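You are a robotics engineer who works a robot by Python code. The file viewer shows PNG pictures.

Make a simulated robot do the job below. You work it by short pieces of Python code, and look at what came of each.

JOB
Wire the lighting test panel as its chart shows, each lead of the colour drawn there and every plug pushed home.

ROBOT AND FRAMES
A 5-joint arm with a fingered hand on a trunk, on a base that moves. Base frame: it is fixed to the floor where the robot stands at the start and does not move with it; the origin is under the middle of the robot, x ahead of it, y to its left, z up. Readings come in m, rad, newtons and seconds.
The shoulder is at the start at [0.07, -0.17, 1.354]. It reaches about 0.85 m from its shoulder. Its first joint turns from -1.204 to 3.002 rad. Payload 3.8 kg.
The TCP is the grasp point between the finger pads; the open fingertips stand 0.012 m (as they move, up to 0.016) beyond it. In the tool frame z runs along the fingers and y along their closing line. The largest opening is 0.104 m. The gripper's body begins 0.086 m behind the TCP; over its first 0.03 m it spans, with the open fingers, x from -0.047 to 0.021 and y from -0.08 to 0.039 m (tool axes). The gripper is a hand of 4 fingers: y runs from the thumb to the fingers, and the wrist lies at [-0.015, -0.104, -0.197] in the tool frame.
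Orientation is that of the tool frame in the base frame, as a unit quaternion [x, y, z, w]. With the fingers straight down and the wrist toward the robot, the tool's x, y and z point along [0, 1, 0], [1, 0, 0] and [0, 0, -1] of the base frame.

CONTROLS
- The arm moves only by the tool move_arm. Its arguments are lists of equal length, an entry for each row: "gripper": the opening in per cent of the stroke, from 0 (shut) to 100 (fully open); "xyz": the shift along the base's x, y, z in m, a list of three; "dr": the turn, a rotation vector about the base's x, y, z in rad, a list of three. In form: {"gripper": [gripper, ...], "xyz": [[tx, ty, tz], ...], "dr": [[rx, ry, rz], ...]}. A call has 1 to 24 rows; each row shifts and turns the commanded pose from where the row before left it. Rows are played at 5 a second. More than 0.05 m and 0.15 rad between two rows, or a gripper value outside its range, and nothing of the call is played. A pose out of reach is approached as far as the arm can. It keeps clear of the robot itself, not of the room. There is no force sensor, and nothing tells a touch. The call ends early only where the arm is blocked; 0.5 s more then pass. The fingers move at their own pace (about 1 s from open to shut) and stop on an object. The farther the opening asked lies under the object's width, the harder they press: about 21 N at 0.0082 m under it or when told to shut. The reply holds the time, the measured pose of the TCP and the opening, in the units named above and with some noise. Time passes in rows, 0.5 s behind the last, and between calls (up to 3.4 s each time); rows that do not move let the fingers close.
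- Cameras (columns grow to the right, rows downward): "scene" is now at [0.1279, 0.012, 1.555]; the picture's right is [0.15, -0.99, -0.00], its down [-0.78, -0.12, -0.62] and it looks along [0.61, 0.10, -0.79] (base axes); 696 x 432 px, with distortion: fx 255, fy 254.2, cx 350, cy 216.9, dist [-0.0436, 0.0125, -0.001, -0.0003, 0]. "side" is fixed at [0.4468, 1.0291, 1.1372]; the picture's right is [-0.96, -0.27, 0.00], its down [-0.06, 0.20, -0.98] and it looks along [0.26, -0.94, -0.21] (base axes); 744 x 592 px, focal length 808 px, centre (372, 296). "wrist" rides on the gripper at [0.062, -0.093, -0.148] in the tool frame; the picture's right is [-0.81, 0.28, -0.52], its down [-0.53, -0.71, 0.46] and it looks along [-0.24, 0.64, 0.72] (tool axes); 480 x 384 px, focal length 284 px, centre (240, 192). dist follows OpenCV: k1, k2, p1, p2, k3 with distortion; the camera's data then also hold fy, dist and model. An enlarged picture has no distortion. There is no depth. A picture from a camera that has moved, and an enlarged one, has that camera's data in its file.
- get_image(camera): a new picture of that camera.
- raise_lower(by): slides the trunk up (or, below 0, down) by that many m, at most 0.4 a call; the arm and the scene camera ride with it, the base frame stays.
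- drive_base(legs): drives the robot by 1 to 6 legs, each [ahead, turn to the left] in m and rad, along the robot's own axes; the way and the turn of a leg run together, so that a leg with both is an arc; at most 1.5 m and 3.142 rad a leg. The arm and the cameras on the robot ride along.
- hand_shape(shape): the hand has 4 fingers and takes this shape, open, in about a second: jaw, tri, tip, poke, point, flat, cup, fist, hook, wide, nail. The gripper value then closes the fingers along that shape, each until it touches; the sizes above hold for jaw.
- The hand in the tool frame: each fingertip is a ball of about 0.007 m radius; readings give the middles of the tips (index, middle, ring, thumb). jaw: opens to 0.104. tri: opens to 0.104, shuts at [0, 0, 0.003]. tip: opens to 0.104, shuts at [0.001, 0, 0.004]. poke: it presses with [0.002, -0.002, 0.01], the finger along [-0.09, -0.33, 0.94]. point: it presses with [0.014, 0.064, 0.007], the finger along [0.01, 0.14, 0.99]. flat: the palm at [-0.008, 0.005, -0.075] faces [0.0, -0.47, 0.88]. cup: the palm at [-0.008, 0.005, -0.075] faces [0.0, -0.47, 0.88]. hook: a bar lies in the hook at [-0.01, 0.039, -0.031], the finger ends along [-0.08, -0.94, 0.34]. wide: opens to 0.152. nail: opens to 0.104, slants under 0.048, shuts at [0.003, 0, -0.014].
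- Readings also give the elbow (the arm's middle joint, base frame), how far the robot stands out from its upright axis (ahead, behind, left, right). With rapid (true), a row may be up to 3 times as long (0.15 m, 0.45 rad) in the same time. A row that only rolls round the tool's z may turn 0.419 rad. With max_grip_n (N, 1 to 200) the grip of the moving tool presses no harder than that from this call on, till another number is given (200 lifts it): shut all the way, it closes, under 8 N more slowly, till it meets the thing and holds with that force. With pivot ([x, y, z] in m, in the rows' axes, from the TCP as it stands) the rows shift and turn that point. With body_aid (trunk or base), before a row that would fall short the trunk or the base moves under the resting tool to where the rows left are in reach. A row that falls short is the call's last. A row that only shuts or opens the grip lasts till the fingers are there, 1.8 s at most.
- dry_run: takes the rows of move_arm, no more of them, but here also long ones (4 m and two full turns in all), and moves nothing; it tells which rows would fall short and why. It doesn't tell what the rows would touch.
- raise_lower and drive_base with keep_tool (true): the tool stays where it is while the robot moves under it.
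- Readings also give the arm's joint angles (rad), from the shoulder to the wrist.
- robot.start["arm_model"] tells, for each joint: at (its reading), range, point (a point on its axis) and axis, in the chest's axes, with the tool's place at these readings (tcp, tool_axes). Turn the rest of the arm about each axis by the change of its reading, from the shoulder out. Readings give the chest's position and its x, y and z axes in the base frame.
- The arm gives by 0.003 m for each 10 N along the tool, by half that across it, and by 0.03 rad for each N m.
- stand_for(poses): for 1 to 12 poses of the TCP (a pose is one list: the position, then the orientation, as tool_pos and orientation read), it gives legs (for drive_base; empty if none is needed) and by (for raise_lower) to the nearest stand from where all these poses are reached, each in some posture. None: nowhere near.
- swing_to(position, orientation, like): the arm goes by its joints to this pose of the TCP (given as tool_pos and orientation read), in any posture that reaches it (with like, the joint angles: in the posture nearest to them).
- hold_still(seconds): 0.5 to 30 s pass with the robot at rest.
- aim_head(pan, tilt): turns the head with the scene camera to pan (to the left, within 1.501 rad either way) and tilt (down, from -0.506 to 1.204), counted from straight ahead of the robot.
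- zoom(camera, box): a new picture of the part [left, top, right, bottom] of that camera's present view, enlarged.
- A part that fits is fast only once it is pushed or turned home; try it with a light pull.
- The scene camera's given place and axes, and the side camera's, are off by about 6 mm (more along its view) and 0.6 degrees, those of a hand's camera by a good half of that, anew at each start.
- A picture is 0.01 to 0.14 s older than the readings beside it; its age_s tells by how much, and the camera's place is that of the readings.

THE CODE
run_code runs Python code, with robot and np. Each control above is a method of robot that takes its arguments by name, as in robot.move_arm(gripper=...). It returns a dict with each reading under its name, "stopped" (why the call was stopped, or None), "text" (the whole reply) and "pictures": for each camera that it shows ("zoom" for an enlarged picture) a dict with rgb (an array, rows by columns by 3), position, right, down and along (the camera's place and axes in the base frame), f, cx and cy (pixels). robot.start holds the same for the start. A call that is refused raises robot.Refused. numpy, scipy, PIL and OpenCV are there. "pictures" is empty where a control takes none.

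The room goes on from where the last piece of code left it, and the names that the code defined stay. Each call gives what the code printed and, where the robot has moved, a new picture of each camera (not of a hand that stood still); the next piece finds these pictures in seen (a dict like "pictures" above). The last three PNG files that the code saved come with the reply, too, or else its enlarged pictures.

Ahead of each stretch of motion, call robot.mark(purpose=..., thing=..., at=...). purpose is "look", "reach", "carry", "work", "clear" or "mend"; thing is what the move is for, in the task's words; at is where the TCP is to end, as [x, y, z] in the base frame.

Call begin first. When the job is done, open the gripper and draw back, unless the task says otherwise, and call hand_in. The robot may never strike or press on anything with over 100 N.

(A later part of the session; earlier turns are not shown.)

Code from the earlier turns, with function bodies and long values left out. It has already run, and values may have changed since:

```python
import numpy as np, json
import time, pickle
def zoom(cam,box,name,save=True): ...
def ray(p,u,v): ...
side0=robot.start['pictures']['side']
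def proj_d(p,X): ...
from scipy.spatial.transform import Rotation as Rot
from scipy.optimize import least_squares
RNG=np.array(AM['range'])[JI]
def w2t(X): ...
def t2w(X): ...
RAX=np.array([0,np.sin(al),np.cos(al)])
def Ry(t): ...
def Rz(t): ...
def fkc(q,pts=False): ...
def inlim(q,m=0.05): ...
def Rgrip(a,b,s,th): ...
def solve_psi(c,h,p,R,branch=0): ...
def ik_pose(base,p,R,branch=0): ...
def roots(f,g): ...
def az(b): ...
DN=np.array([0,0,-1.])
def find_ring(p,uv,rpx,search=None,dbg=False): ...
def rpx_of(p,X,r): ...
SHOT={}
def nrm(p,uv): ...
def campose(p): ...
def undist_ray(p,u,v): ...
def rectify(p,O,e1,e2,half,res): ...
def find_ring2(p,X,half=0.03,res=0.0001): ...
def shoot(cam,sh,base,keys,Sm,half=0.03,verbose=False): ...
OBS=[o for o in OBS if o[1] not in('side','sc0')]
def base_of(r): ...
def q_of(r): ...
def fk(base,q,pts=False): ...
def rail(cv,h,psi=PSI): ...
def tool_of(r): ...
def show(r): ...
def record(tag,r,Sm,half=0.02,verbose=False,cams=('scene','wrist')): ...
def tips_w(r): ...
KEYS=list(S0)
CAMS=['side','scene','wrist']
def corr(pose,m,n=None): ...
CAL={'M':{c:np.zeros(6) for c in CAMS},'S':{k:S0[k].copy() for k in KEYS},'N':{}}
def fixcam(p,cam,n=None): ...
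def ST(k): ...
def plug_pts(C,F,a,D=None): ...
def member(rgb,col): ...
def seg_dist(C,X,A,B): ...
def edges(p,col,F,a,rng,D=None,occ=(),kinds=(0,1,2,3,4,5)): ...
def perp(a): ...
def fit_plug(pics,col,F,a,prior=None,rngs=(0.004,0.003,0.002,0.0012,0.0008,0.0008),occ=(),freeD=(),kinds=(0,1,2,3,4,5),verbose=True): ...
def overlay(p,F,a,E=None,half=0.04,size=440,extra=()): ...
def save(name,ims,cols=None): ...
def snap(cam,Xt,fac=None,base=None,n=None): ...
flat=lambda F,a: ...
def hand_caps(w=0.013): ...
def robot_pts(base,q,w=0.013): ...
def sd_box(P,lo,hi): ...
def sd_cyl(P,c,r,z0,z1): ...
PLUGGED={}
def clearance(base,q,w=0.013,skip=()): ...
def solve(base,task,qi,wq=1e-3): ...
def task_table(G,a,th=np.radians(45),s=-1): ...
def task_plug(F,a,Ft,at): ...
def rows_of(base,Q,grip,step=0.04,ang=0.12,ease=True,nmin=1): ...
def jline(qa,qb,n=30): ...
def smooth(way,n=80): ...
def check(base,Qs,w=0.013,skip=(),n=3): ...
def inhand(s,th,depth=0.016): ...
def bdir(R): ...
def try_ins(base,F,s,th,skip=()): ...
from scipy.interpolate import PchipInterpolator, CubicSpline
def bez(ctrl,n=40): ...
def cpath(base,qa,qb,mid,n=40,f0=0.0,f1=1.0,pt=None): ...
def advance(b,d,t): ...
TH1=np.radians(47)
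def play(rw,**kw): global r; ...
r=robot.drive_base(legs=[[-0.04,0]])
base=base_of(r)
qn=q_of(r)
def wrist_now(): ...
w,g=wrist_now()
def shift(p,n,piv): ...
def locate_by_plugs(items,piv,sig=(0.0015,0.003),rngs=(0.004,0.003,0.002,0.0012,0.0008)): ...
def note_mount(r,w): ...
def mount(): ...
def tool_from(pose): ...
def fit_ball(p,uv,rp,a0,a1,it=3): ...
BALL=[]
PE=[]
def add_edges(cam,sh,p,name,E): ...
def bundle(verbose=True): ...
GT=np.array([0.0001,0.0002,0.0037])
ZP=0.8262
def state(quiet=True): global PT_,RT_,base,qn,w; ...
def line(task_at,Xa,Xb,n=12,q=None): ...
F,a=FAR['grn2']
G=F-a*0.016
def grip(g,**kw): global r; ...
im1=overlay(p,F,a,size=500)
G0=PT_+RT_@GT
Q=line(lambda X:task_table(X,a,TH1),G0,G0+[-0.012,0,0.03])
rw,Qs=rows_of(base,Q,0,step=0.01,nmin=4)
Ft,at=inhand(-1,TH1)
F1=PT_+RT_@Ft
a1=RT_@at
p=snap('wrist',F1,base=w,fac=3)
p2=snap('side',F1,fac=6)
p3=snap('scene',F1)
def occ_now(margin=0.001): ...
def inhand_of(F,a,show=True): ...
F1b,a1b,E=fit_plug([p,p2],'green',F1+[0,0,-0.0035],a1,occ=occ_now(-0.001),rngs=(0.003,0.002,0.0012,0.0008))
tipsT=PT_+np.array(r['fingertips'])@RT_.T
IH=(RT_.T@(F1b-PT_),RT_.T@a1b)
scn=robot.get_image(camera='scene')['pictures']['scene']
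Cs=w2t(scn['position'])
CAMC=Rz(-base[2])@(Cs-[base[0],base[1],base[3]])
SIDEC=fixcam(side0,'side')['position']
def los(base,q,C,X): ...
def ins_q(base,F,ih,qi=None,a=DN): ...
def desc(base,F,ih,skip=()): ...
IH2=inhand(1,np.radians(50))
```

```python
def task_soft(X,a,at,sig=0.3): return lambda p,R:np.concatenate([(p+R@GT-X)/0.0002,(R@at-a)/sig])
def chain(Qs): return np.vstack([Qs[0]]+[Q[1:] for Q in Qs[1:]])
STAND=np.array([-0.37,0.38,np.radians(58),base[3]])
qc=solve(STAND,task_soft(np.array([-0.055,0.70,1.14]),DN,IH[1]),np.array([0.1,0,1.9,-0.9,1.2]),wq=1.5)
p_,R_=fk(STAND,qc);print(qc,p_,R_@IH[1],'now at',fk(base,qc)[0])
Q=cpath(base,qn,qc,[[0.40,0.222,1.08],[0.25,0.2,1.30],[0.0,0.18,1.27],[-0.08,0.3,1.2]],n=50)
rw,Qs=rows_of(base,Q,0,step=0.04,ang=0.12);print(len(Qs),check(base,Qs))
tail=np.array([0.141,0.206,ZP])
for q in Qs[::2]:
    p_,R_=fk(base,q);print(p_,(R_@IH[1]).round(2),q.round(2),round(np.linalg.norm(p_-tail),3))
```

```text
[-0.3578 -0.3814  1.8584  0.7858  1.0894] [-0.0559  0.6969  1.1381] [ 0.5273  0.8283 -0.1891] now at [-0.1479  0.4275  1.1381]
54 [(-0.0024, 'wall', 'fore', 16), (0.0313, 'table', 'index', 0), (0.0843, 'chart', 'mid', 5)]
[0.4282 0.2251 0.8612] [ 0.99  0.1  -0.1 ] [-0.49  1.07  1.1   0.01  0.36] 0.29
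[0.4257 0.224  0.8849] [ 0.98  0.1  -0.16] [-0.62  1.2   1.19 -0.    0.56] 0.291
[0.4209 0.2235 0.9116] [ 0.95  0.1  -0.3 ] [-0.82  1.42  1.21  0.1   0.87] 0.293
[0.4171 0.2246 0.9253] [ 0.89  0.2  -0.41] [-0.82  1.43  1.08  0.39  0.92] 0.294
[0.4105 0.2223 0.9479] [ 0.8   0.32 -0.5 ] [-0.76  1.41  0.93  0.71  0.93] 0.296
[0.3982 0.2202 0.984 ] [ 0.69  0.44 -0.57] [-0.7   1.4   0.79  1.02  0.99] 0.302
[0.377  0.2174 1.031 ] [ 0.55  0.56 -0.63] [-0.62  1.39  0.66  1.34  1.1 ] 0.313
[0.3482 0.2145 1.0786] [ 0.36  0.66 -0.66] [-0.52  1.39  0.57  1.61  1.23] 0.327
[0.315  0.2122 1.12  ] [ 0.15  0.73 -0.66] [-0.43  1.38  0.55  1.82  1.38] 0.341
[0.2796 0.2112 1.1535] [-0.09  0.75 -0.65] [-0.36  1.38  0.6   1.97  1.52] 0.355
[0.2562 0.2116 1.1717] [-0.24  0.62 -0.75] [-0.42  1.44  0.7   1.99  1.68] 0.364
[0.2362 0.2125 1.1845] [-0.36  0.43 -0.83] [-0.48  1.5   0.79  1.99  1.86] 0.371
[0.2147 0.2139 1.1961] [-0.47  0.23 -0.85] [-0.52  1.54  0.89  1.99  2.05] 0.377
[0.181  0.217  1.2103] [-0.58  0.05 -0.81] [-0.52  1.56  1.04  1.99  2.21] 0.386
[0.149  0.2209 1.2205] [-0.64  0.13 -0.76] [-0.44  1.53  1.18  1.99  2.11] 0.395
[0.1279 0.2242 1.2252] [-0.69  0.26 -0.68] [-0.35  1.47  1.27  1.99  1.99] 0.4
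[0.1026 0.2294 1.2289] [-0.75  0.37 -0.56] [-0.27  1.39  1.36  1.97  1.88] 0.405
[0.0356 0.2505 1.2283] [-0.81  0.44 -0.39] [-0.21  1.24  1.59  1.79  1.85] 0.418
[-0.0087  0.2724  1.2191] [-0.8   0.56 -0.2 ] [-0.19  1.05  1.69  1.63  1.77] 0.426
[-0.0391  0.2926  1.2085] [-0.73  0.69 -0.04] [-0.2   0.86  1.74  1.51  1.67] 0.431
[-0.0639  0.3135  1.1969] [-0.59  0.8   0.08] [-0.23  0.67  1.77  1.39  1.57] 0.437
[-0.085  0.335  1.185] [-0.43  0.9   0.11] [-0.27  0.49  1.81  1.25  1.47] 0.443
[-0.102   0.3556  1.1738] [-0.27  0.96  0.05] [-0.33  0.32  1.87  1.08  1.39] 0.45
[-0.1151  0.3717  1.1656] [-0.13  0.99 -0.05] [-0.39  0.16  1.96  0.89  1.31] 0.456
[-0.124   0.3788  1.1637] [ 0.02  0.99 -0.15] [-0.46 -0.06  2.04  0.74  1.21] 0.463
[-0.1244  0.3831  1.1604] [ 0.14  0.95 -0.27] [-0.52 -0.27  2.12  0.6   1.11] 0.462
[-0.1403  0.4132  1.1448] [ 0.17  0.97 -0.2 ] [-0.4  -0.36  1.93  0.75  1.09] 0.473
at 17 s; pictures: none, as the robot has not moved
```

```python
from scipy.sparse import lil_matrix
def traj(base,qa,qb,P,ori=None,sp=0.004,init=None,wj=np.array([1,1,1,0.8,0.6])):
    """joint path through the points P (pinch point), as smooth as may be; ori(f,R) adds soft terms"""
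    n=len(P);Q0=np.array(jline(qa,qb,n)) if init is None else np.array(init)
    def res(x):
        Q=np.vstack([qa,x.reshape(-1,5),qb]);o=[]
        for i in range(1,n-1):
            p,R=fkc(Q[i]);Qz=Rz(base[2]);p=np.array([base[0],base[1],base[3]])+Qz@p;R=Qz@R
            s=sp*min(1,0.1+0.3*min(i,n-1-i))
            oo=np.zeros(3)
            if ori is not None: t=ori(i/(n-1),R);oo[:len(t)]=t
            lim=np.maximum(0,np.maximum(RNG[:,0]+0.15-Q[i],Q[i]-RNG[:,1]+0.15))/0.03
            o.append(np.concatenate([(p+R@GT-P[i])/s,oo,lim,wj*(Q[i+1]-2*Q[i]+Q[i-1])*n*n/60,wj*(Q[i+1]-Q[i-1])*n/8]))
        return np.concatenate(o)
    m=21;J=lil_matrix(((n-2)*m,(n-2)*5))
    for i in range(n-2): J[i*m:(i+1)*m,max(0,i-1)*5:(i+2)*5]=1
    so=least_squares(res,Q0[1:-1].ravel(),jac_sparsity=J,max_nfev=150,tr_options={'regularize':False})
    Q=np.vstack([qa,so.x.reshape(-1,5),qb]);return CubicSpline(np.arange(n),Q)(np.linspace(0,n-1,4*n))
def level(f,R): return [R[2,1]/0.35]
def report(base,Qs,at,k=2):
    for q in Qs[::k]:
        p_,R_=fk(base,q);print(p_.round(3),'a',(R_@at).round(2),'y',R_[:,1].round(2),q.round(2))
def carry_q(stand,X,qi=np.array([0,0,2.0,-1.2,-1.0])):
    return solve(stand,lambda p,R:np.concatenate([(p+R@GT-X)/0.001,[R[2,1]/0.2,((R@RAX)[2]+0.5)/0.15]]),qi,wq=2)
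qc=carry_q(STAND,np.array([-0.06,0.66,1.04]));print(qc,fk(STAND,qc)[0],fk(base,qc)[0])
G0=PT_+RT_@GT;pe=fk(base,qc)[0]
P=np.vstack([bez([G0,[0.40,0.222,1.05],[0.36,0.215,1.26],[0.2,0.34,1.27]],10),bez([[0.2,0.34,1.27],[0.05,0.46,1.28],[-0.1,0.53,1.27],pe],10)[1:]])
Q=traj(base,qn,qc,P,level)
rw,Qs=rows_of(base,Q,0,step=0.045,ang=0.13);print(len(Qs),check(base,Qs));report(base,Qs,IH[1])
```

```text
[ 0.0754 -0.21    2.4933 -1.9565 -0.8138] [-0.0609  0.66    1.0435] [-0.1379  0.3916  1.0435]
35 [(0.0313, 'table', 'index', 0), (0.0625, 'chart', 'mid', 7), (0.0725, 'wall', 'thumb', 1)]
[0.428 0.225 0.861] a [ 0.99  0.1  -0.1 ] y [-0.07  1.   -0.02] [-0.49  1.07  1.1   0.01  0.36]
[0.428 0.226 0.874] a [ 1.    0.03 -0.06] y [-0.    1.   -0.09] [-0.53  1.12  1.22 -0.18  0.4 ]
[0.423 0.226 0.901] a [ 1.   -0.08  0.01] y [ 0.12  0.98 -0.17] [-0.58  1.19  1.39 -0.5   0.47]
[0.414 0.225 0.937] a [ 0.97 -0.21  0.12] y [ 0.26  0.95 -0.19] [-0.61  1.26  1.55 -0.82  0.54]
[0.405 0.226 0.986] a [ 0.91 -0.33  0.24] y [ 0.41  0.9  -0.17] [-0.6   1.32  1.7  -1.13  0.6 ]
[0.39  0.228 1.05 ] a [ 0.83 -0.4   0.38] y [ 0.51  0.85 -0.13] [-0.57  1.39  1.84 -1.45  0.58]
[0.362 0.236 1.131] a [ 0.75 -0.34  0.56] y [ 0.55  0.82 -0.18] [-0.5   1.47  2.01 -1.74  0.4 ]
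[0.325 0.257 1.196] a [ 0.73 -0.13  0.67] y [ 0.49  0.81 -0.32] [-0.41  1.53  2.18 -1.89  0.09]
[0.271 0.294 1.247] a [0.77 0.01 0.64] y [ 0.31  0.89 -0.33] [-0.17  1.45  2.38 -1.92 -0.18]
[0.233 0.324 1.264] a [ 0.84 -0.01  0.54] y [ 0.17  0.97 -0.17] [ 0.06  1.26  2.48 -1.9  -0.27]
[0.195 0.357 1.27 ] a [ 0.91 -0.02  0.41] y [ 0.06  1.   -0.01] [ 0.26  1.03  2.52 -1.9  -0.35]
[0.144 0.398 1.271] a [0.97 0.05 0.25] y [-0.05  0.99  0.14] [ 0.43  0.76  2.55 -1.92 -0.43]
[0.079 0.439 1.268] a [0.98 0.18 0.08] y [-0.16  0.95  0.27] [ 0.53  0.48  2.55 -1.92 -0.49]
[0.006 0.47  1.251] a [ 0.95  0.31 -0.11] y [-0.22  0.91  0.35] [ 0.55  0.22  2.54 -1.92 -0.5 ]
[-0.064  0.478  1.204] a [ 0.86  0.38 -0.34] y [-0.23  0.91  0.35] [ 0.47  0.    2.52 -1.91 -0.47]
[-0.112  0.448  1.137] a [ 0.78  0.37 -0.5 ] y [-0.25  0.94  0.24] [ 0.29 -0.13  2.55 -1.92 -0.5 ]
[-0.133  0.407  1.071] a [ 0.75  0.38 -0.53] y [-0.38  0.92  0.06] [ 0.12 -0.2   2.53 -1.93 -0.68]
[-0.138  0.392  1.044] a [ 0.74  0.42 -0.53] y [-0.49  0.87 -0.05] [ 0.08 -0.21  2.49 -1.96 -0.81]
at 17 s; pictures: none, as the robot has not moved
```

```python
def carry_q(stand,X,qi=np.array([0,0,2.0,-1.1,-1.0])):
    return solve(stand,lambda p,R:np.concatenate([(p+R@GT-X)/0.001,[R[2,1]/0.2]]),qi,wq=4)
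qc=carry_q(STAND,np.array([-0.06,0.67,0.99]));print(qc,fk(STAND,qc)[0],fk(base,qc)[0])
pe=fk(base,qc)[0]
def resample(P,n):
    s=np.concatenate([[0],np.cumsum(np.linalg.norm(np.diff(P,axis=0),axis=1))]);u=np.linspace(0,s[-1],n);return np.stack([np.interp(u,s,P[:,j]) for j in range(3)],1)
def spline(pts,n):
    pts=np.array(pts,float);d=np.concatenate([[0],np.cumsum(np.linalg.norm(np.diff(pts,axis=0),axis=1)**0.5)]);return resample(CubicSpline(d,pts,bc_type='natural')(np.linspace(0,d[-1],300)),n)
P=spline([G0,[0.41,0.225,1.02],[0.36,0.25,1.2],[0.22,0.43,1.26],[0.0,0.56,1.245],[-0.10,0.53,1.14],pe],22)
Q=traj(base,qn,qc,P,level,sp=0.012)
rw,Qs=rows_of(base,Q,0,step=0.045,ang=0.13);print(len(Qs),check(base,Qs));report(base,Qs,IH[1])
```

```text
[-0.2327 -0.2971  2.4346 -1.375  -0.997 ] [-0.0614  0.6693  0.9933] [-0.1421  0.4     0.9933]
35 [(0.0313, 'table', 'index', 0), (0.0571, 'chart', 'mid', 7), (0.0721, 'wall', 'thumb', 1)]
[0.428 0.225 0.861] a [ 0.99  0.1  -0.1 ] y [-0.07  1.   -0.02] [-0.49  1.07  1.1   0.01  0.36]
[0.429 0.227 0.874] a [ 1.    0.03 -0.06] y [-0.    1.   -0.09] [-0.52  1.11  1.21 -0.19  0.38]
[0.426 0.229 0.902] a [ 1.   -0.08  0.03] y [ 0.12  0.98 -0.17] [-0.55  1.17  1.38 -0.51  0.42]
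[0.42  0.228 0.939] a [ 0.97 -0.2   0.14] y [ 0.26  0.94 -0.2 ] [-0.56  1.23  1.53 -0.82  0.47]
[0.412 0.228 0.988] a [ 0.91 -0.34  0.25] y [ 0.42  0.89 -0.19] [-0.53  1.27  1.66 -1.14  0.5 ]
[0.402 0.226 1.052] a [ 0.81 -0.45  0.38] y [ 0.57  0.81 -0.14] [-0.45  1.32  1.78 -1.46  0.48]
[0.385 0.23  1.136] a [ 0.7  -0.51  0.5 ] y [ 0.67  0.74 -0.11] [-0.32  1.36  1.89 -1.76  0.34]
[0.353 0.268 1.209] a [ 0.74 -0.44  0.52] y [ 0.6   0.79 -0.11] [-0.12  1.37  2.04 -1.87  0.11]
[0.306 0.325 1.243] a [ 0.85 -0.28  0.45] y [ 0.39  0.92 -0.08] [ 0.11  1.24  2.19 -1.83 -0.11]
[0.259 0.384 1.256] a [ 0.92 -0.09  0.39] y [ 0.15  0.99 -0.03] [ 0.28  1.04  2.26 -1.75 -0.33]
[0.198 0.446 1.263] a [0.93 0.12 0.36] y [-0.1   1.    0.02] [ 0.42  0.78  2.29 -1.66 -0.59]
[0.127 0.501 1.267] a [0.89 0.32 0.34] y [-0.32  0.95  0.05] [ 0.52  0.5   2.3  -1.62 -0.84]
[0.048 0.542 1.261] a [0.82 0.48 0.3 ] y [-0.49  0.87  0.08] [ 0.57  0.23  2.28 -1.6  -1.03]
[-0.032  0.56   1.228] a [0.77 0.62 0.18] y [-0.61  0.79  0.1 ] [ 0.54 -0.01  2.27 -1.62 -1.13]
[-0.09   0.54   1.164] a [ 0.73  0.69 -0.02] y [-0.66  0.75  0.08] [ 0.41 -0.15  2.29 -1.67 -1.14]
[-0.121  0.492  1.094] a [ 0.72  0.66 -0.21] y [-0.64  0.77  0.06] [ 0.23 -0.22  2.35 -1.69 -1.1 ]
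[-0.137  0.435  1.027] a [ 0.74  0.58 -0.33] y [-0.56  0.82  0.06] [-0.04 -0.26  2.41 -1.56 -1.03]
[-0.142  0.4    0.993] a [ 0.77  0.52 -0.36] y [-0.49  0.87  0.1 ] [-0.23 -0.3   2.43 -1.37 -1.  ]
at 17 s; pictures: none, as the robot has not moved
```

```python
STAND=np.array([-0.385,0.37,np.radians(66),base[3]])
qc=carry_q(STAND,np.array([-0.055,0.70,1.0]));print(qc,fk(STAND,qc)[0],fk(base,qc)[0]);pe=fk(base,qc)[0]
P=spline([G0,[0.41,0.225,1.02],[0.36,0.25,1.2],[0.22,0.43,1.26],[0.02,0.55,1.245],[-0.07,0.53,1.14],pe],22)
Q=traj(base,qn,qc,P,level,sp=0.012)
rw,Qs=rows_of(base,Q,0,step=0.045,ang=0.13);print(len(Qs),check(base,Qs))
k=19
rwA={a:b[:k] for a,b in rw.items()};rwB={a:b[k:] for a,b in rw.items()}
print(robot.dry_run(**{a:b[:24] for a,b in rw.items()})['text'])
play(rwA);state(False);print('planned',Qs[k],fk(base,Qs[k])[0])
```

```text
[-0.2195 -0.0985  2.4113 -1.24   -1.0219] [-0.0571  0.699   1.0029] [-0.0816  0.4159  1.0029]
34 [(0.0313, 'table', 'index', 0), (0.0572, 'chart', 'mid', 7), (0.0722, 'wall', 'thumb', 1)]
every row is in reach
fingertips at the last pose, as now bent (base frame): [[0.618, 0.34, 1.256], [0.564, 0.318, 1.286], [0.563, 0.314, 1.303], [0.619, 0.317, 1.257]]
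t 21.5 base [-0.3116  0.0116  1.4169  1.3532] q [ 0.2972  0.9782  2.2907 -1.6645 -0.4206] pinch [0.2407 0.4082 1.2575] w 0.0052 tips [0.0017, 0.0099, 0.0051] [0.0012, -0.0116, 0.0027]
planned [ 0.3024  0.9728  2.2899 -1.6739 -0.4259] [0.2371 0.4074 1.2582]
at 22 s; pictures: scene, wrist, side
```

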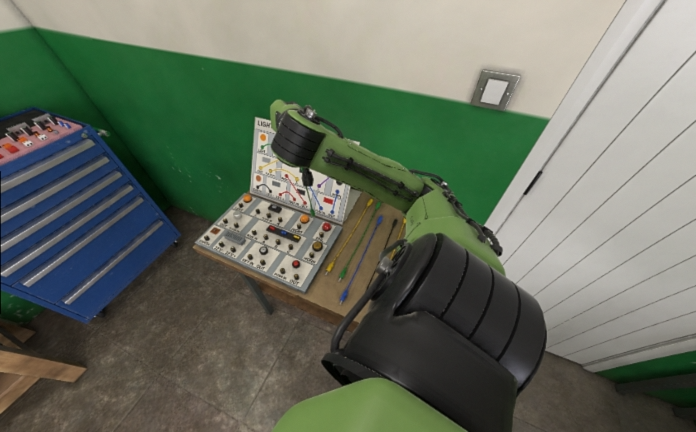

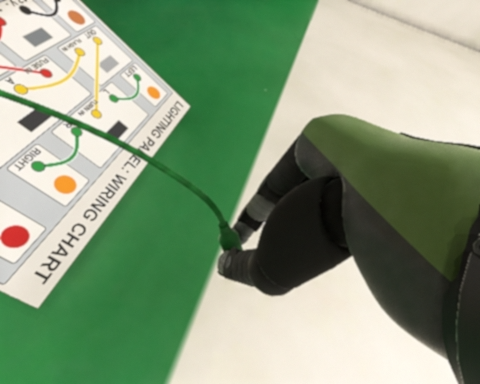

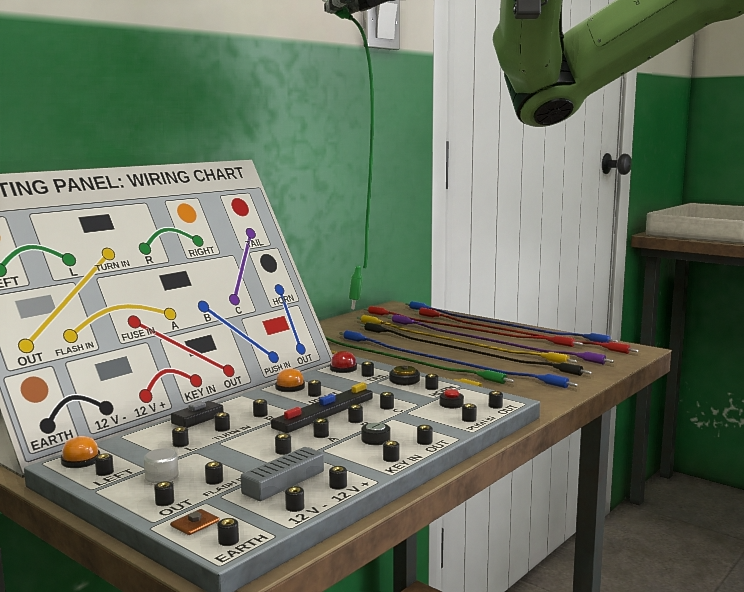

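```python
sd=fixcam(side0,'side')
ph=fixcam(zoom('side',[260,0,500,330],'hang'),'side')
d=ray(sd,353,308);Xp=PT_+RT_@GT
# tip, taken as lying in the upright plane through the pinch across the view
nrm_=np.array([d[0],d[1],0]);t=((Xp-sd['position'])@nrm_)/(d@nrm_);print('tip',sd['position']+t*d,'pinch',Xp)
play(rwB);state(False);print('planned',Qs[-1],fk(base,Qs[-1])[0])
```

```text
tip [0.233  0.4013 0.9189] pinch [0.2407 0.4082 1.2575]
t 28.7 base [-0.3123  0.0133  1.4158  1.3545] q [-0.2224 -0.1061  2.4118 -1.2364 -1.027 ] pinch [-0.0816  0.4179  1.0004] w 0.0059 tips [0.0017, 0.0099, 0.0051] [0.0001, -0.012, 0.0029]
planned [-0.2195 -0.0985  2.4113 -1.24   -1.0219] [-0.0816  0.4164  1.0035]
at 29 s; pictures: scene, wrist, side, hang.png
```

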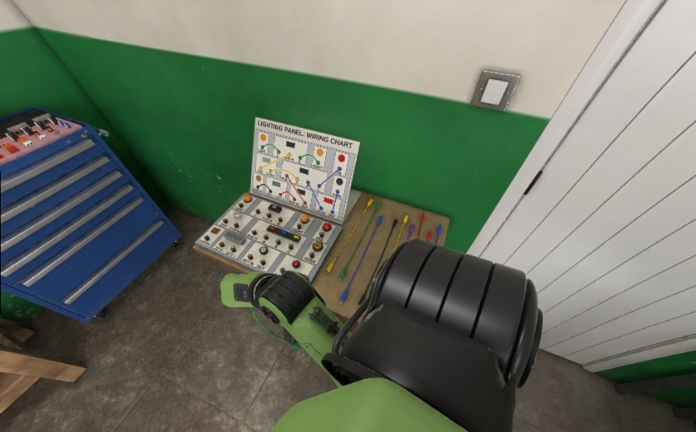

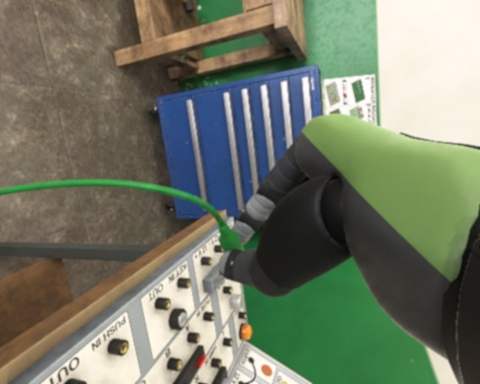

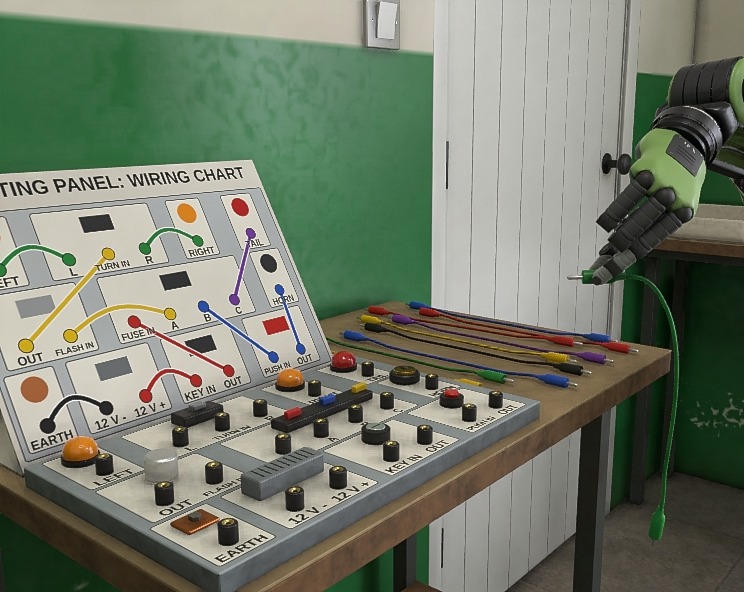

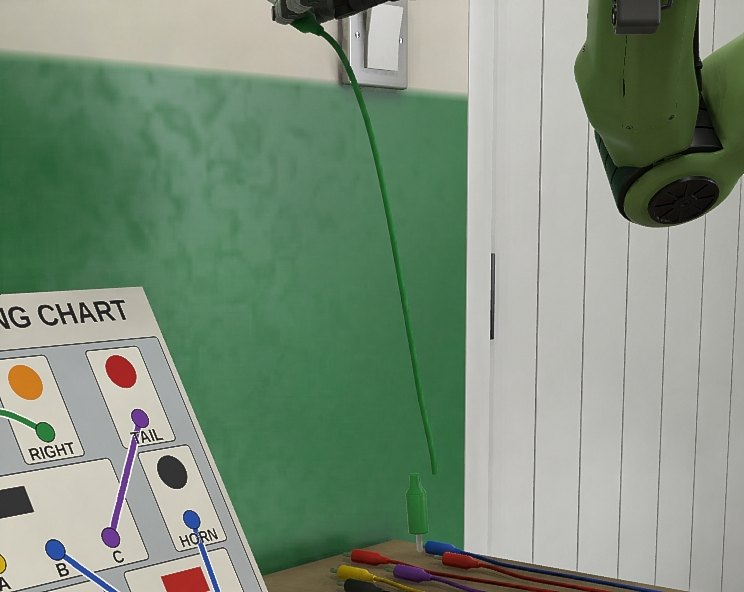

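```python
def rings(cam,base_pic,keys=None,half=0.009):
    fb=fixcam(base_pic,cam);out={};W,H={'scene':(696,432),'wrist':(480,384),'side':(744,592)}[cam]
    for k in keys or KEYS:
        if k in PLUGGED: continue
        X=ST(k);d=X-fb['position']
        if d@fb['along']<0.3*np.linalg.norm(d): continue
        uv=proj_d(fb,X)
        if 6<uv[0]<W-6 and 6<uv[1]<H-6 and los(base,qn,fb['position']+d/np.linalg.norm(d)*0.05,X)>-0.004:
            p=snap(cam,X,base=base_pic,fac=6 if cam!='wrist' else 5);f=find_ring2(p,X,half)
            if f: out[k]=(nrm(p,f[0]),p['f'],f[1]-X,p,f[0])
    return out
NSH=[4]
def record(cams=('wrist',),keys=None):
    NSH[0]+=1
    for cam in cams:
        b=robot.get_image(camera=cam)['pictures'][cam];sh=cam[0]+str(NSH[0]);o=rings(cam,b,keys)
        if o: SHOT[sh]=campose(b)
        for k in o: OBS.append((cam,sh,k,o[k][0],o[k][1]))
        print(cam,{k:(o[k][2][:2]*1e3).round(1).tolist() for k in o})
def held(col,ih,cams=('wrist','side'),rngs=(0.003,0.002,0.0012,0.0008),name='o',prior=None,size=520):
    F=PT_+RT_@ih[0];a=RT_@ih[1];ps=[snap(c,F-a*0.008,base=w if c=='wrist' else None,fac=4 if c=='wrist' else 6) for c in cams]
    F,a,E=fit_plug(ps,col,F,a,occ=occ_now(-0.001),rngs=rngs,prior=prior);ih=inhand_of(F,a)
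    save(name,[overlay(p,F,a,e,size=size,half=0.034) for p,e in zip(ps,E)]);held.ps=ps;return ih
r=robot.hold_still(seconds=0.5) if False else r
state(False);record(('wrist','scene'));IH=held('green',IH)
```

```text
t 28.7 base [-0.3122  0.0134  1.4156  1.3544] q [-0.2227 -0.1053  2.4115 -1.2366 -1.0273] pinch [-0.0812  0.4178  1.0001] w 0.0059 tips [0.0017, 0.0099, 0.0051] [0.0001, -0.012, 0.0029]
wrist {'L': [0.7, -0.3], 'TURN': [0.9, -0.3], 'FLASH': [0.2, -0.4], 'FUSE': [0.3, -0.6], 'A': [0.5, -0.9], 'B': [0.5, -1.1], '12+': [-0.1, -1.1], 'KEY': [-0.2, -1.3], 'OUTK': [-0.2, -1.4], 'PUSH': [-0.0, -1.7]}
scene {'LEFT': [-0.0, -0.1], 'L': [-0.1, 0.1], 'TURN': [0.1, 0.1], 'R': [-0.1, 0.1], 'RIGHT': [-0.2, -0.2], 'OUTF': [-0.2, -0.1], 'FLASH': [-0.2, -0.2], 'FUSE': [-0.1, -0.1], 'A': [-0.0, -0.3], 'B': [0.1, -0.0], 'C': [-0.1, -0.2], 'EARTH': [0.2, -0.2], '12-': [-0.2, -0.2], '12+': [0.1, -0.3], 'KEY': [-0.2, -0.2], 'OUTK': [-0.3, -0.2], 'TAIL': [-0.0, -0.2], 'HORN': [0.0, -0.2]}
fit F [-0.0686  0.4262  0.9966] a [ 0.8542  0.5178 -0.0464] n [17, 45] inl [12, 37] sd mm [0.18 0.26 0.07] deg [0.7 0.4] {}
in hand: F [-0.0092  0.0003  0.0161] a [-0.7376 -0.0299  0.6746] theta 42.4 depth mm 15.6 off mm [1.4 1.8 1.6]
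at 33 s; pictures: o.png
```

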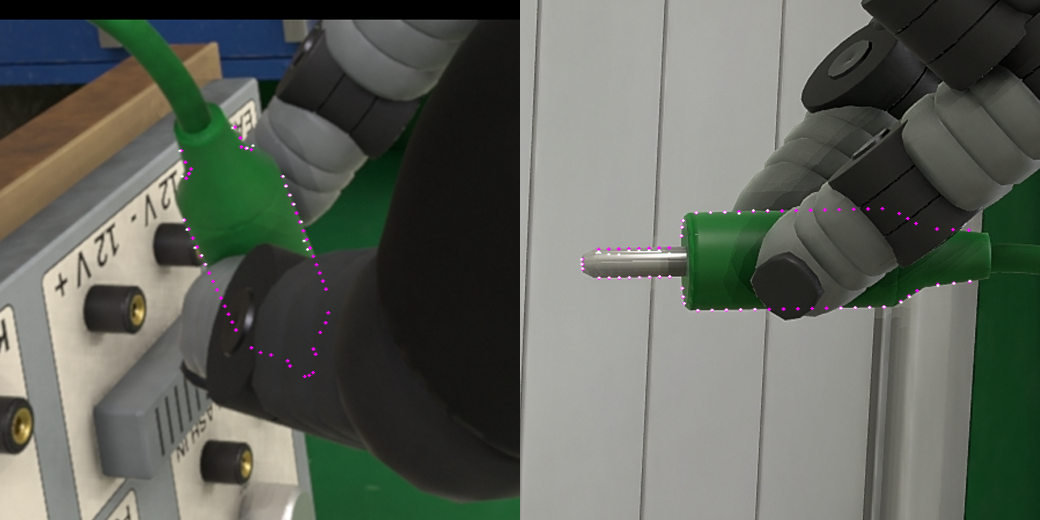

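```python
def wrap(a): return (a+np.pi)%(2*np.pi)-np.pi
def plan_drive(b,tgt):
    """fewest, gentlest legs from b to tgt"""
    best=None
    def end(legs):
        x=b
        for d,t in legs: x=advance(x,d,t)
        return x
    D=np.array(tgt[:2])-b[:2];L=np.linalg.norm(D);sg=1 if D@[np.cos(b[2]),np.sin(b[2])]+D@[np.cos(tgt[2]),np.sin(tgt[2])]>0 else -1
    def err(legs): e=end(legs);return np.array([e[0]-tgt[0],e[1]-tgt[1],0.3*wrap(e[2]-tgt[2])])
    t1=wrap(np.arctan2(sg*D[1],sg*D[0])-b[2]);t2=wrap(tgt[2]-b[2]-t1);c=[]
    so=least_squares(lambda x:err([(x[0],x[1])]),[sg*L,wrap(tgt[2]-b[2])]);c.append([tuple(so.x)])
    for f in (0,0.15,0.3,0.5,0.7,0.85,1):
        mk=lambda x:[(x[0]*f,x[1]),(x[0]*(1-f),x[2])]
        so=least_squares(lambda x:err(mk(x)),[sg*L,t1,t2]);c.append(mk(so.x))
    mk=lambda x:[(x[0]*0.15,x[1]),(x[0]*0.7,0),(x[0]*0.15,x[2])]
    so=least_squares(lambda x:err(mk(x)),[sg*L,t1,t2]);c.append(mk(so.x))
    cost=lambda l:sum(abs(d)+0.35*abs(t)+0.08 for d,t in l)+60*max(0,np.linalg.norm(err(l))-0.003)
    return [[float(d),float(t)] for d,t in min(c,key=cost)]
def sweep(b,legs,q,w_=0.013):
    out=[];x=b
    for d,t in legs:
        for f in np.linspace(0,1,7)[1:]: y=advance(x,d*f,t*f);out.append((y,fk(y,q)[0],clearance(y,q,w_)[0]))
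        x=y
    print('legs',np.round(legs,3).tolist(),'max base u',round(max(o[0][0] for o in out),3),'hand u',round(min(o[1][0] for o in out),3),round(max(o[1][0] for o in out),3),'clear',min(o[2] for o in out));return out
legs=plan_drive(base,STAND);sweep(base,legs,qn)
r=robot.drive_base(legs=legs);state(False);print(STAND,r['stopped'])
```

```text
legs [[0.055, 0.441], [0.258, 0.0], [0.055, -0.705]] max base u -0.311 hand u -0.353 -0.059 clear (0.1591, '12-', 'thumb')
t 38.0 base [-0.3865  0.3683  1.168   1.3543] q [-0.2218 -0.1051  2.4102 -1.2359 -1.028 ] pinch [-0.0633  0.7041  0.9998] w 0.0065 tips [0.0004, 0.0099, 0.0047] [0.0012, -0.0111, 0.0023]
[-0.385   0.37    1.1519  1.3539] None
at 38 s; pictures: scene, wrist, side
```

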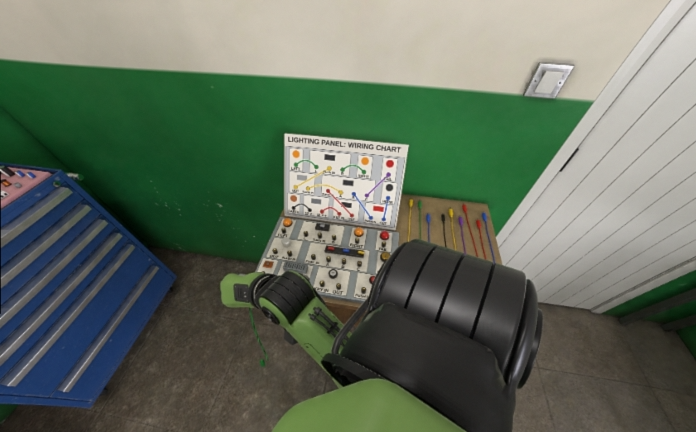

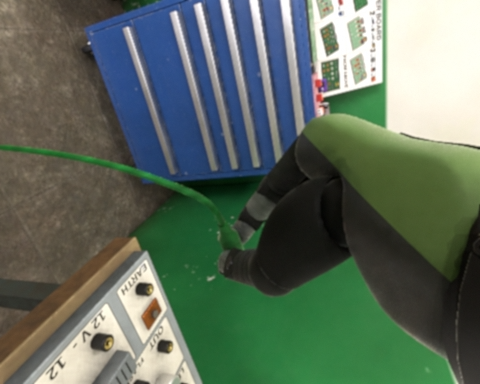

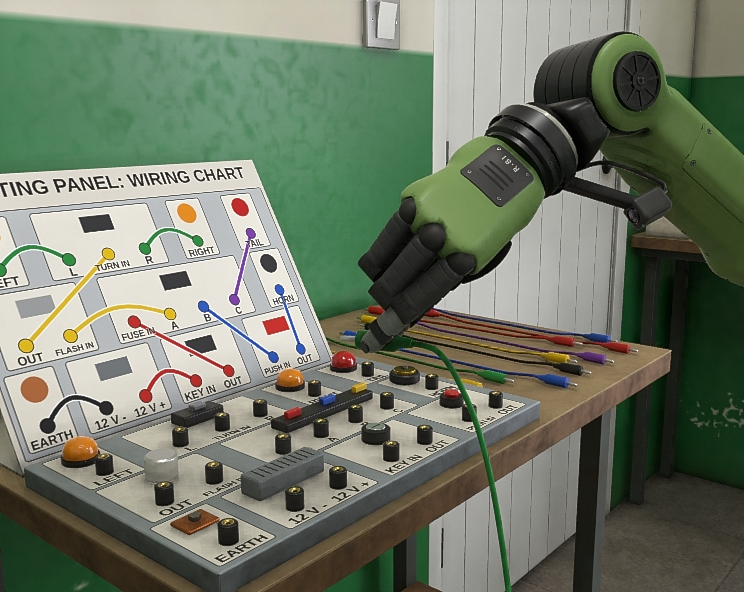

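```python
record(('wrist','scene'))
SK='L';Fh=ST(SK)+[0,0,0.013+0.012]
qh=ins_q(base,Fh,IH);print(qh,desc(base,ST(SK),IH,(SK,)))
G0=PT_+RT_@GT;ph_,Rh=fk(base,qh);pe=ph_+Rh@GT
P=spline([G0,[0.0,0.68,0.985],[0.1,0.668,0.95],[0.185,0.668,0.925],pe],14)
Q=traj(base,qn,qh,P,lambda f,R:(R@IH[1]-DN)*max(0,f-0.35)*6,sp=0.006)
rw,Qs=rows_of(base,Q,0,step=0.03,ang=0.13);print(len(Qs),check(base,Qs,skip=(SK,)));report(base,Qs,IH[1])
```

```text
wrist {'OUTF': [0.5, -1.0], 'EARTH': [-0.2, -1.5], '12-': [-0.1, -1.7]}
scene {'LEFT': [0.1, -0.4], 'L': [0.0, -0.4], 'TURN': [-0.0, -0.3], 'R': [0.5, -0.2], 'RIGHT': [0.2, -0.1], 'OUTF': [0.1, -0.5], 'FLASH': [0.3, -0.4], 'FUSE': [0.3, -0.2], 'A': [0.3, -0.3], 'B': [0.5, 0.0], 'C': [0.4, -0.3], 'KEY': [0.4, -0.3], 'OUTK': [0.2, -0.2], 'TAIL': [0.4, -0.1]}
[-0.2036  0.6996  1.5789 -0.4802  1.8743] b92 q[-0.2  0.6  1.5 -0.4  1.8] (0.0091, 'turnsw', 'ring') see-5/17
24 [(0.0341, 'turnsw', 'ring', 23), (0.0395, 'TURN', 'ring', 23), (0.0467, 'panel', 'thumb', 23)]
[-0.065  0.703  1.003] a [ 0.95  0.29 -0.05] y [-0.32  0.95  0.06] [-0.22 -0.11  2.41 -1.24 -1.03]
[-0.057  0.7    1.001] a [ 0.98  0.2  -0.09] y [-0.22  0.96  0.17] [-0.27 -0.05  2.4  -1.11 -0.84]
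[-0.043  0.693  0.998] a [ 0.98  0.11 -0.18] y [-0.07  0.94  0.32] [-0.33  0.07  2.39 -0.95 -0.52]
[-0.024  0.685  0.994] a [ 0.95  0.05 -0.3 ] y [0.05 0.92 0.4 ] [-0.35  0.22  2.36 -0.89 -0.21]
[-0.003  0.679  0.989] a [ 0.9  -0.02 -0.43] y [0.19 0.89 0.42] [-0.36  0.36  2.33 -0.87  0.11]
[0.018 0.674 0.982] a [ 0.82 -0.1  -0.57] y [0.36 0.83 0.42] [-0.36  0.48  2.29 -0.87  0.43]
[0.039 0.671 0.974] a [ 0.69 -0.17 -0.71] y [0.54 0.74 0.39] [-0.35  0.57  2.24 -0.86  0.74]
[0.06  0.669 0.966] a [ 0.52 -0.21 -0.83] y [0.72 0.61 0.33] [-0.36  0.64  2.18 -0.85  1.06]
[0.083 0.667 0.958] a [ 0.33 -0.2  -0.92] y [0.86 0.46 0.24] [-0.36  0.69  2.11 -0.82  1.36]
[0.111 0.665 0.95 ] a [ 0.15 -0.13 -0.98] y [0.95 0.29 0.13] [-0.35  0.73  2.02 -0.77  1.65]
[0.161 0.665 0.937] a [ 0.02 -0.04 -1.  ] y [0.99 0.12 0.04] [-0.31  0.76  1.85 -0.66  1.89]
[0.204 0.665 0.909] a [ 0.   -0.01 -1.  ] y [1.   0.06 0.03] [-0.22  0.72  1.64 -0.53  1.89]
at 44 s; pictures: 275_zoom.png, 276_zoom.png, 277_zoom.png
```

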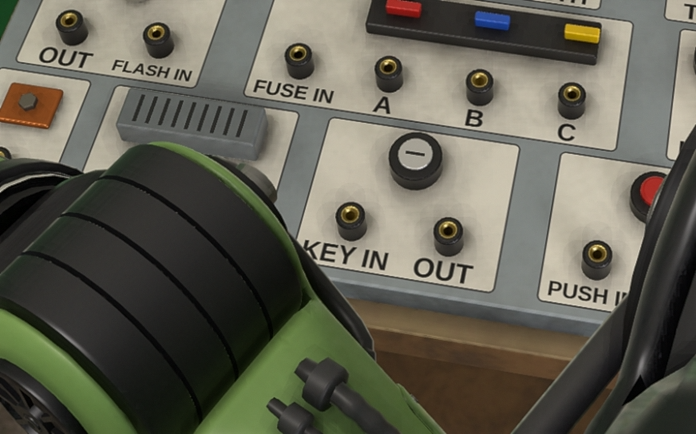

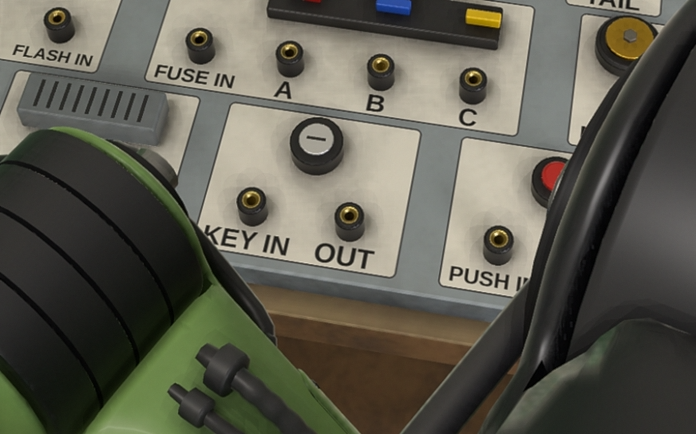

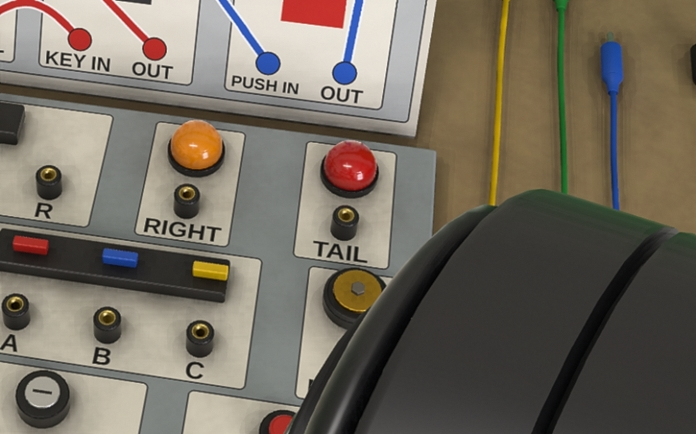

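```python
k=20
play({a:b[:k] for a,b in rw.items()});state(False);print('planned',Qs[k],fk(base,Qs[k])[0])
IH=held('green',IH)
```

```text
t 50.3 base [-0.3858  0.3676  1.1682  1.3541] q [-0.3018  0.7534  1.8566 -0.6724  1.8841] pinch [0.1609 0.6685 0.9349] w 0.0065 tips [0.0004, 0.0099, 0.0047] [-0.0005, -0.0117, 0.002]
planned [-0.3078  0.7601  1.8542 -0.6609  1.8915] [0.1614 0.6645 0.9373]
fit F [0.1638 0.6703 0.9178] a [ 0.0452 -0.1154 -0.9923] n [18, 40] inl [18, 38] sd mm [0.17 0.13 0.07] deg [0.5 0.2] {}
in hand: F [-0.011   0.0025  0.0169] a [-0.7884 -0.0103  0.6151] theta 38.0 depth mm 17.0 off mm [2.4 3.6 3.1]
at 51 s; pictures: scene, wrist, side, o.png
```

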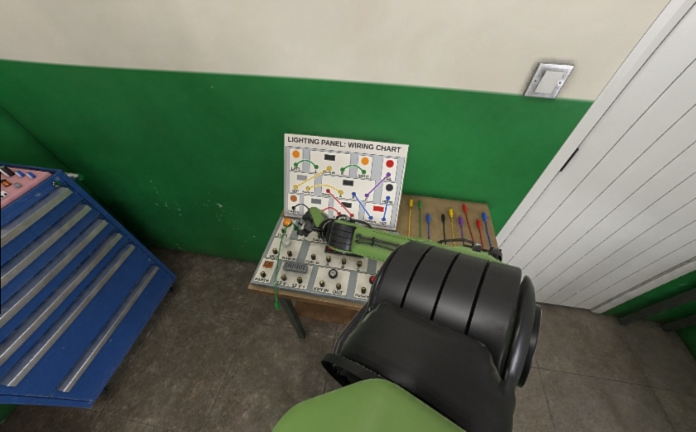

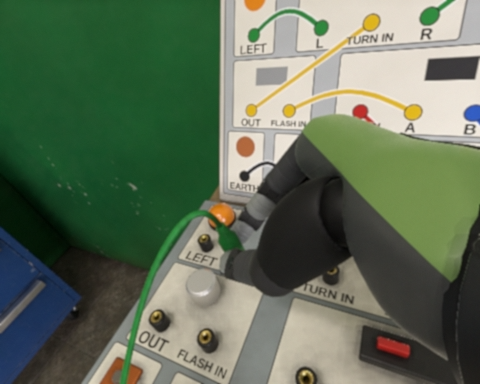

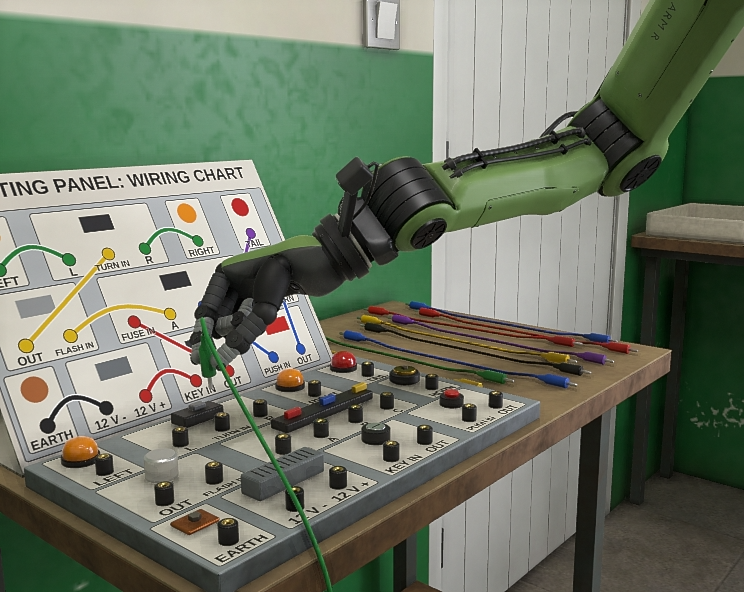

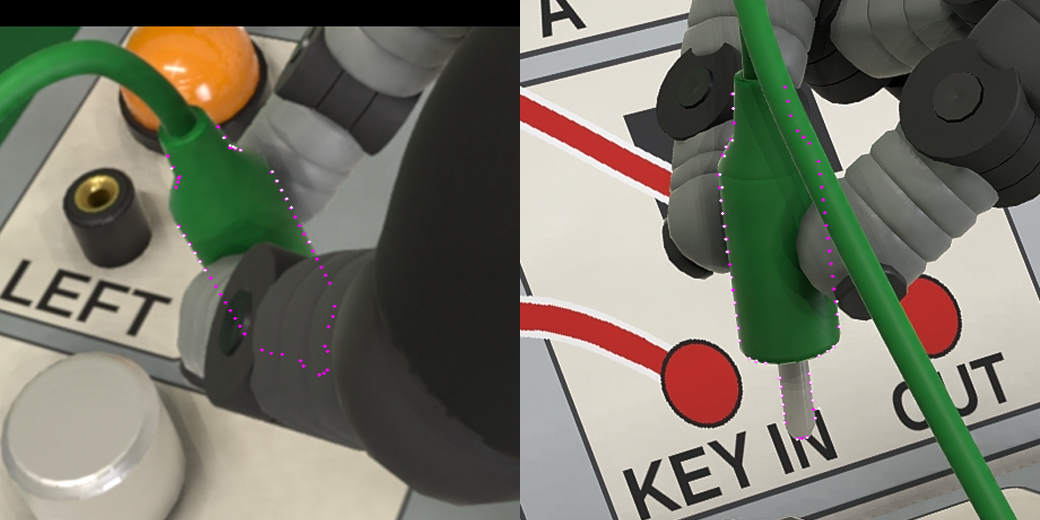

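```python
record(('wrist',))
def bundle(verbose=True,ballsig=0.0012):
    grp={}
    for o in OBS: grp.setdefault((o[0],o[1]),[]).append(o)
    G=[(c,s,np.array([KEYS.index(o[2]) for o in l]),np.array([o[3] for o in l]),np.array([o[4] for o in l])) for (c,s),l in grp.items()]
    PL=CAL['P'];names=list(PL);sig={'side':1.0,'scene':0.25,'wrist':0.4}
    PX=[];
    for c,s,k,idx,xy,nn,dep in PE:
        C=w2t(corr(SHOT[s],CAL['M'][c])[0]);F,a=PL[k];PX.append((plug_pts(C,F,a)[0][idx]-F)@Rz(np.arctan2(a[1],a[0])))
    TB=[t2w(tool_from(SHOT[st])[0]+tool_from(SHOT[st])[1]@tp) for c,s,st,xy,tp in BALL]
    def unpack(x):
        M={c:x[6*i:6*i+6] for i,c in enumerate(CAMS)};S=t2w(np.c_[x[18:58].reshape(20,2),np.full(20,x[58])])
        P={k:(np.array([*x[60+3*i:62+3*i],x[59]]),az(x[62+3*i]/0.02)) for i,k in enumerate(names)};return M,S,P
    def res(x,split=False):
        M,S,P=unpack(x);out=[];parts={};MR={c:Rot.from_rotvec(M[c][3:]).as_matrix() for c in M}
        cp=lambda s,c:(SHOT[s][0]+SHOT[s][1]@M[c][:3],SHOT[s][1]@MR[c])
        for c,s,idx,xy,f in G:
            C,R=cp(s,c);d=(S[idx]-C)@R;e=(d[:,:2]/d[:,2:]-xy)*d[:,2:];out.append(e.ravel()/{'side':0.00012,'scene':0.00015,'wrist':0.00012}[c]);parts[s]=round(float(np.sqrt((e**2).mean())*1e3),2)
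        for (c,s,st,xy,tp),X in zip(BALL,TB):
            C,R=cp(s,c);d=(X-C)@R;e=(d[:2]/d[2]-xy)*d[2];out.append(e/ballsig)
            if split: print('ball',c,(e*1e3).round(2),end='; ')
        for (c,s,k,idx,xy,nn,dep),Y in zip(PE,PX):
            C,R=cp(s,c);F,a=P[k];d=(t2w(F+Y@Rz(np.arctan2(a[1],a[0])).T)-C)@R;e=((d[:,:2]/d[:,2:]-xy)*nn).sum(1)*dep;out.append(e/0.0008)
        for c,k in (('side',1),('scene',1),('wrist',0.6)): out.append(M[c]/(k*np.array([.004,.004,.007,.007,.007,.007])))
        if split: print('\n',parts)
        return np.concatenate(out)
    x0=np.concatenate([CAL['M'][c] for c in CAMS]+[ST(k)[:2] for k in KEYS]+[[ST('L')[2],PL['grn1'][0][2]]]+[[*PL[k][0][:2],0.02*np.arctan2(PL[k][1][1],PL[k][1][0])] for k in names])
    so=least_squares(res,x0,x_scale=0.001,loss='soft_l1',f_scale=2.0,max_nfev=25)
    M,S,P=unpack(so.x);CAL['M']={c:M[c].copy() for c in M};CAL['S']={k:S[i].copy() for i,k in enumerate(KEYS)};CAL['P']=P
    if verbose:
        res(so.x,True);sd=np.sqrt(np.diag(np.linalg.inv(so.jac.T@so.jac)))
        for i,c in enumerate(CAMS): print(c,(M[c]*1e3).round(1),'+-',(sd[6*i:6*i+6]*1e3).round(1))
        print('socket z, plug z',so.x[58:60],'sd',(sd[[18,19,58,59]]*1e3).round(2))
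t0=time.time();bundle();print(time.time()-t0)
for k in ('LEFT','L','TURN','R','TAIL','EARTH','OUTP'): print(k,ST(k))
state(False);IH=held('green',IH)
pz=fixcam(zoom('scene',[235,255,335,330],'o2'),'scene')
```

```text
wrist {'LEFT': [1.8, -1.8], 'OUTF': [1.0, -1.9], 'FLASH': [1.0, -2.2]}
ball wrist [ 1.19 -0.15]; ball wrist [-0.75  0.31]; ball side [-0.83  0.25]; ball side [0.22 1.06]; ball side [1.29 0.27]; ball side [1.13 0.93]; 
 {'w0': 0.21, 'sc1': 0.09, 'side': 0.07, 'sc0': 0.13, 's2': 0.15, 'w2': 0.66, 'w5': 0.28, 's5': 0.09, 'w6': 0.29, 's6': 0.12, 'w7': 0.22}
side [ 3.4 -2.   3.3 -2.8 -3.   6.4] +- [0.4 0.4 0.4 0.4 0.5 0.4]
scene [ -4.5   3.1   2.5 -11.1   3.7   1.5] +- [0.3 0.3 0.2 0.3 0.4 0.2]
wrist [-1.4  0.1  1.6  4.7  4.1  0.5] +- [0.2 0.2 0.1 0.4 0.4 0.3]
socket z, plug z [0.8543 0.8262] sd [0.11 0.14 0.12 0.16]
1.4706263542175293
LEFT [0.2121 0.7493 0.8543]
L [0.2121 0.6693 0.8543]
TURN [0.2121 0.6193 0.8543]
R [0.2118 0.5692 0.8543]
TAIL [0.2118 0.3993 0.8543]
EARTH [0.0378 0.7563 0.8543]
OUTP [0.0376 0.3943 0.8543]
t 50.3 base [-0.3861  0.3678  1.1678  1.3531] q [-0.3009  0.7535  1.8563 -0.6725  1.8845] pinch [0.161  0.6687 0.9342] w 0.0065 tips [0.0004, 0.0099, 0.0047] [-0.0005, -0.0117, 0.002]
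fit F [0.1622 0.6702 0.9184] a [ 0.0598 -0.1353 -0.989 ] n [27, 42] inl [27, 37] sd mm [0.08 0.06 0.06] deg [0.3 0.1] {}
in hand: F [-0.0102  0.0008  0.0158] a [-0.802   0.0017  0.5974] theta 36.7 depth mm 15.6 off mm [2.3 1.7 3.1]
at 52 s; pictures: o.png, o2.png
```

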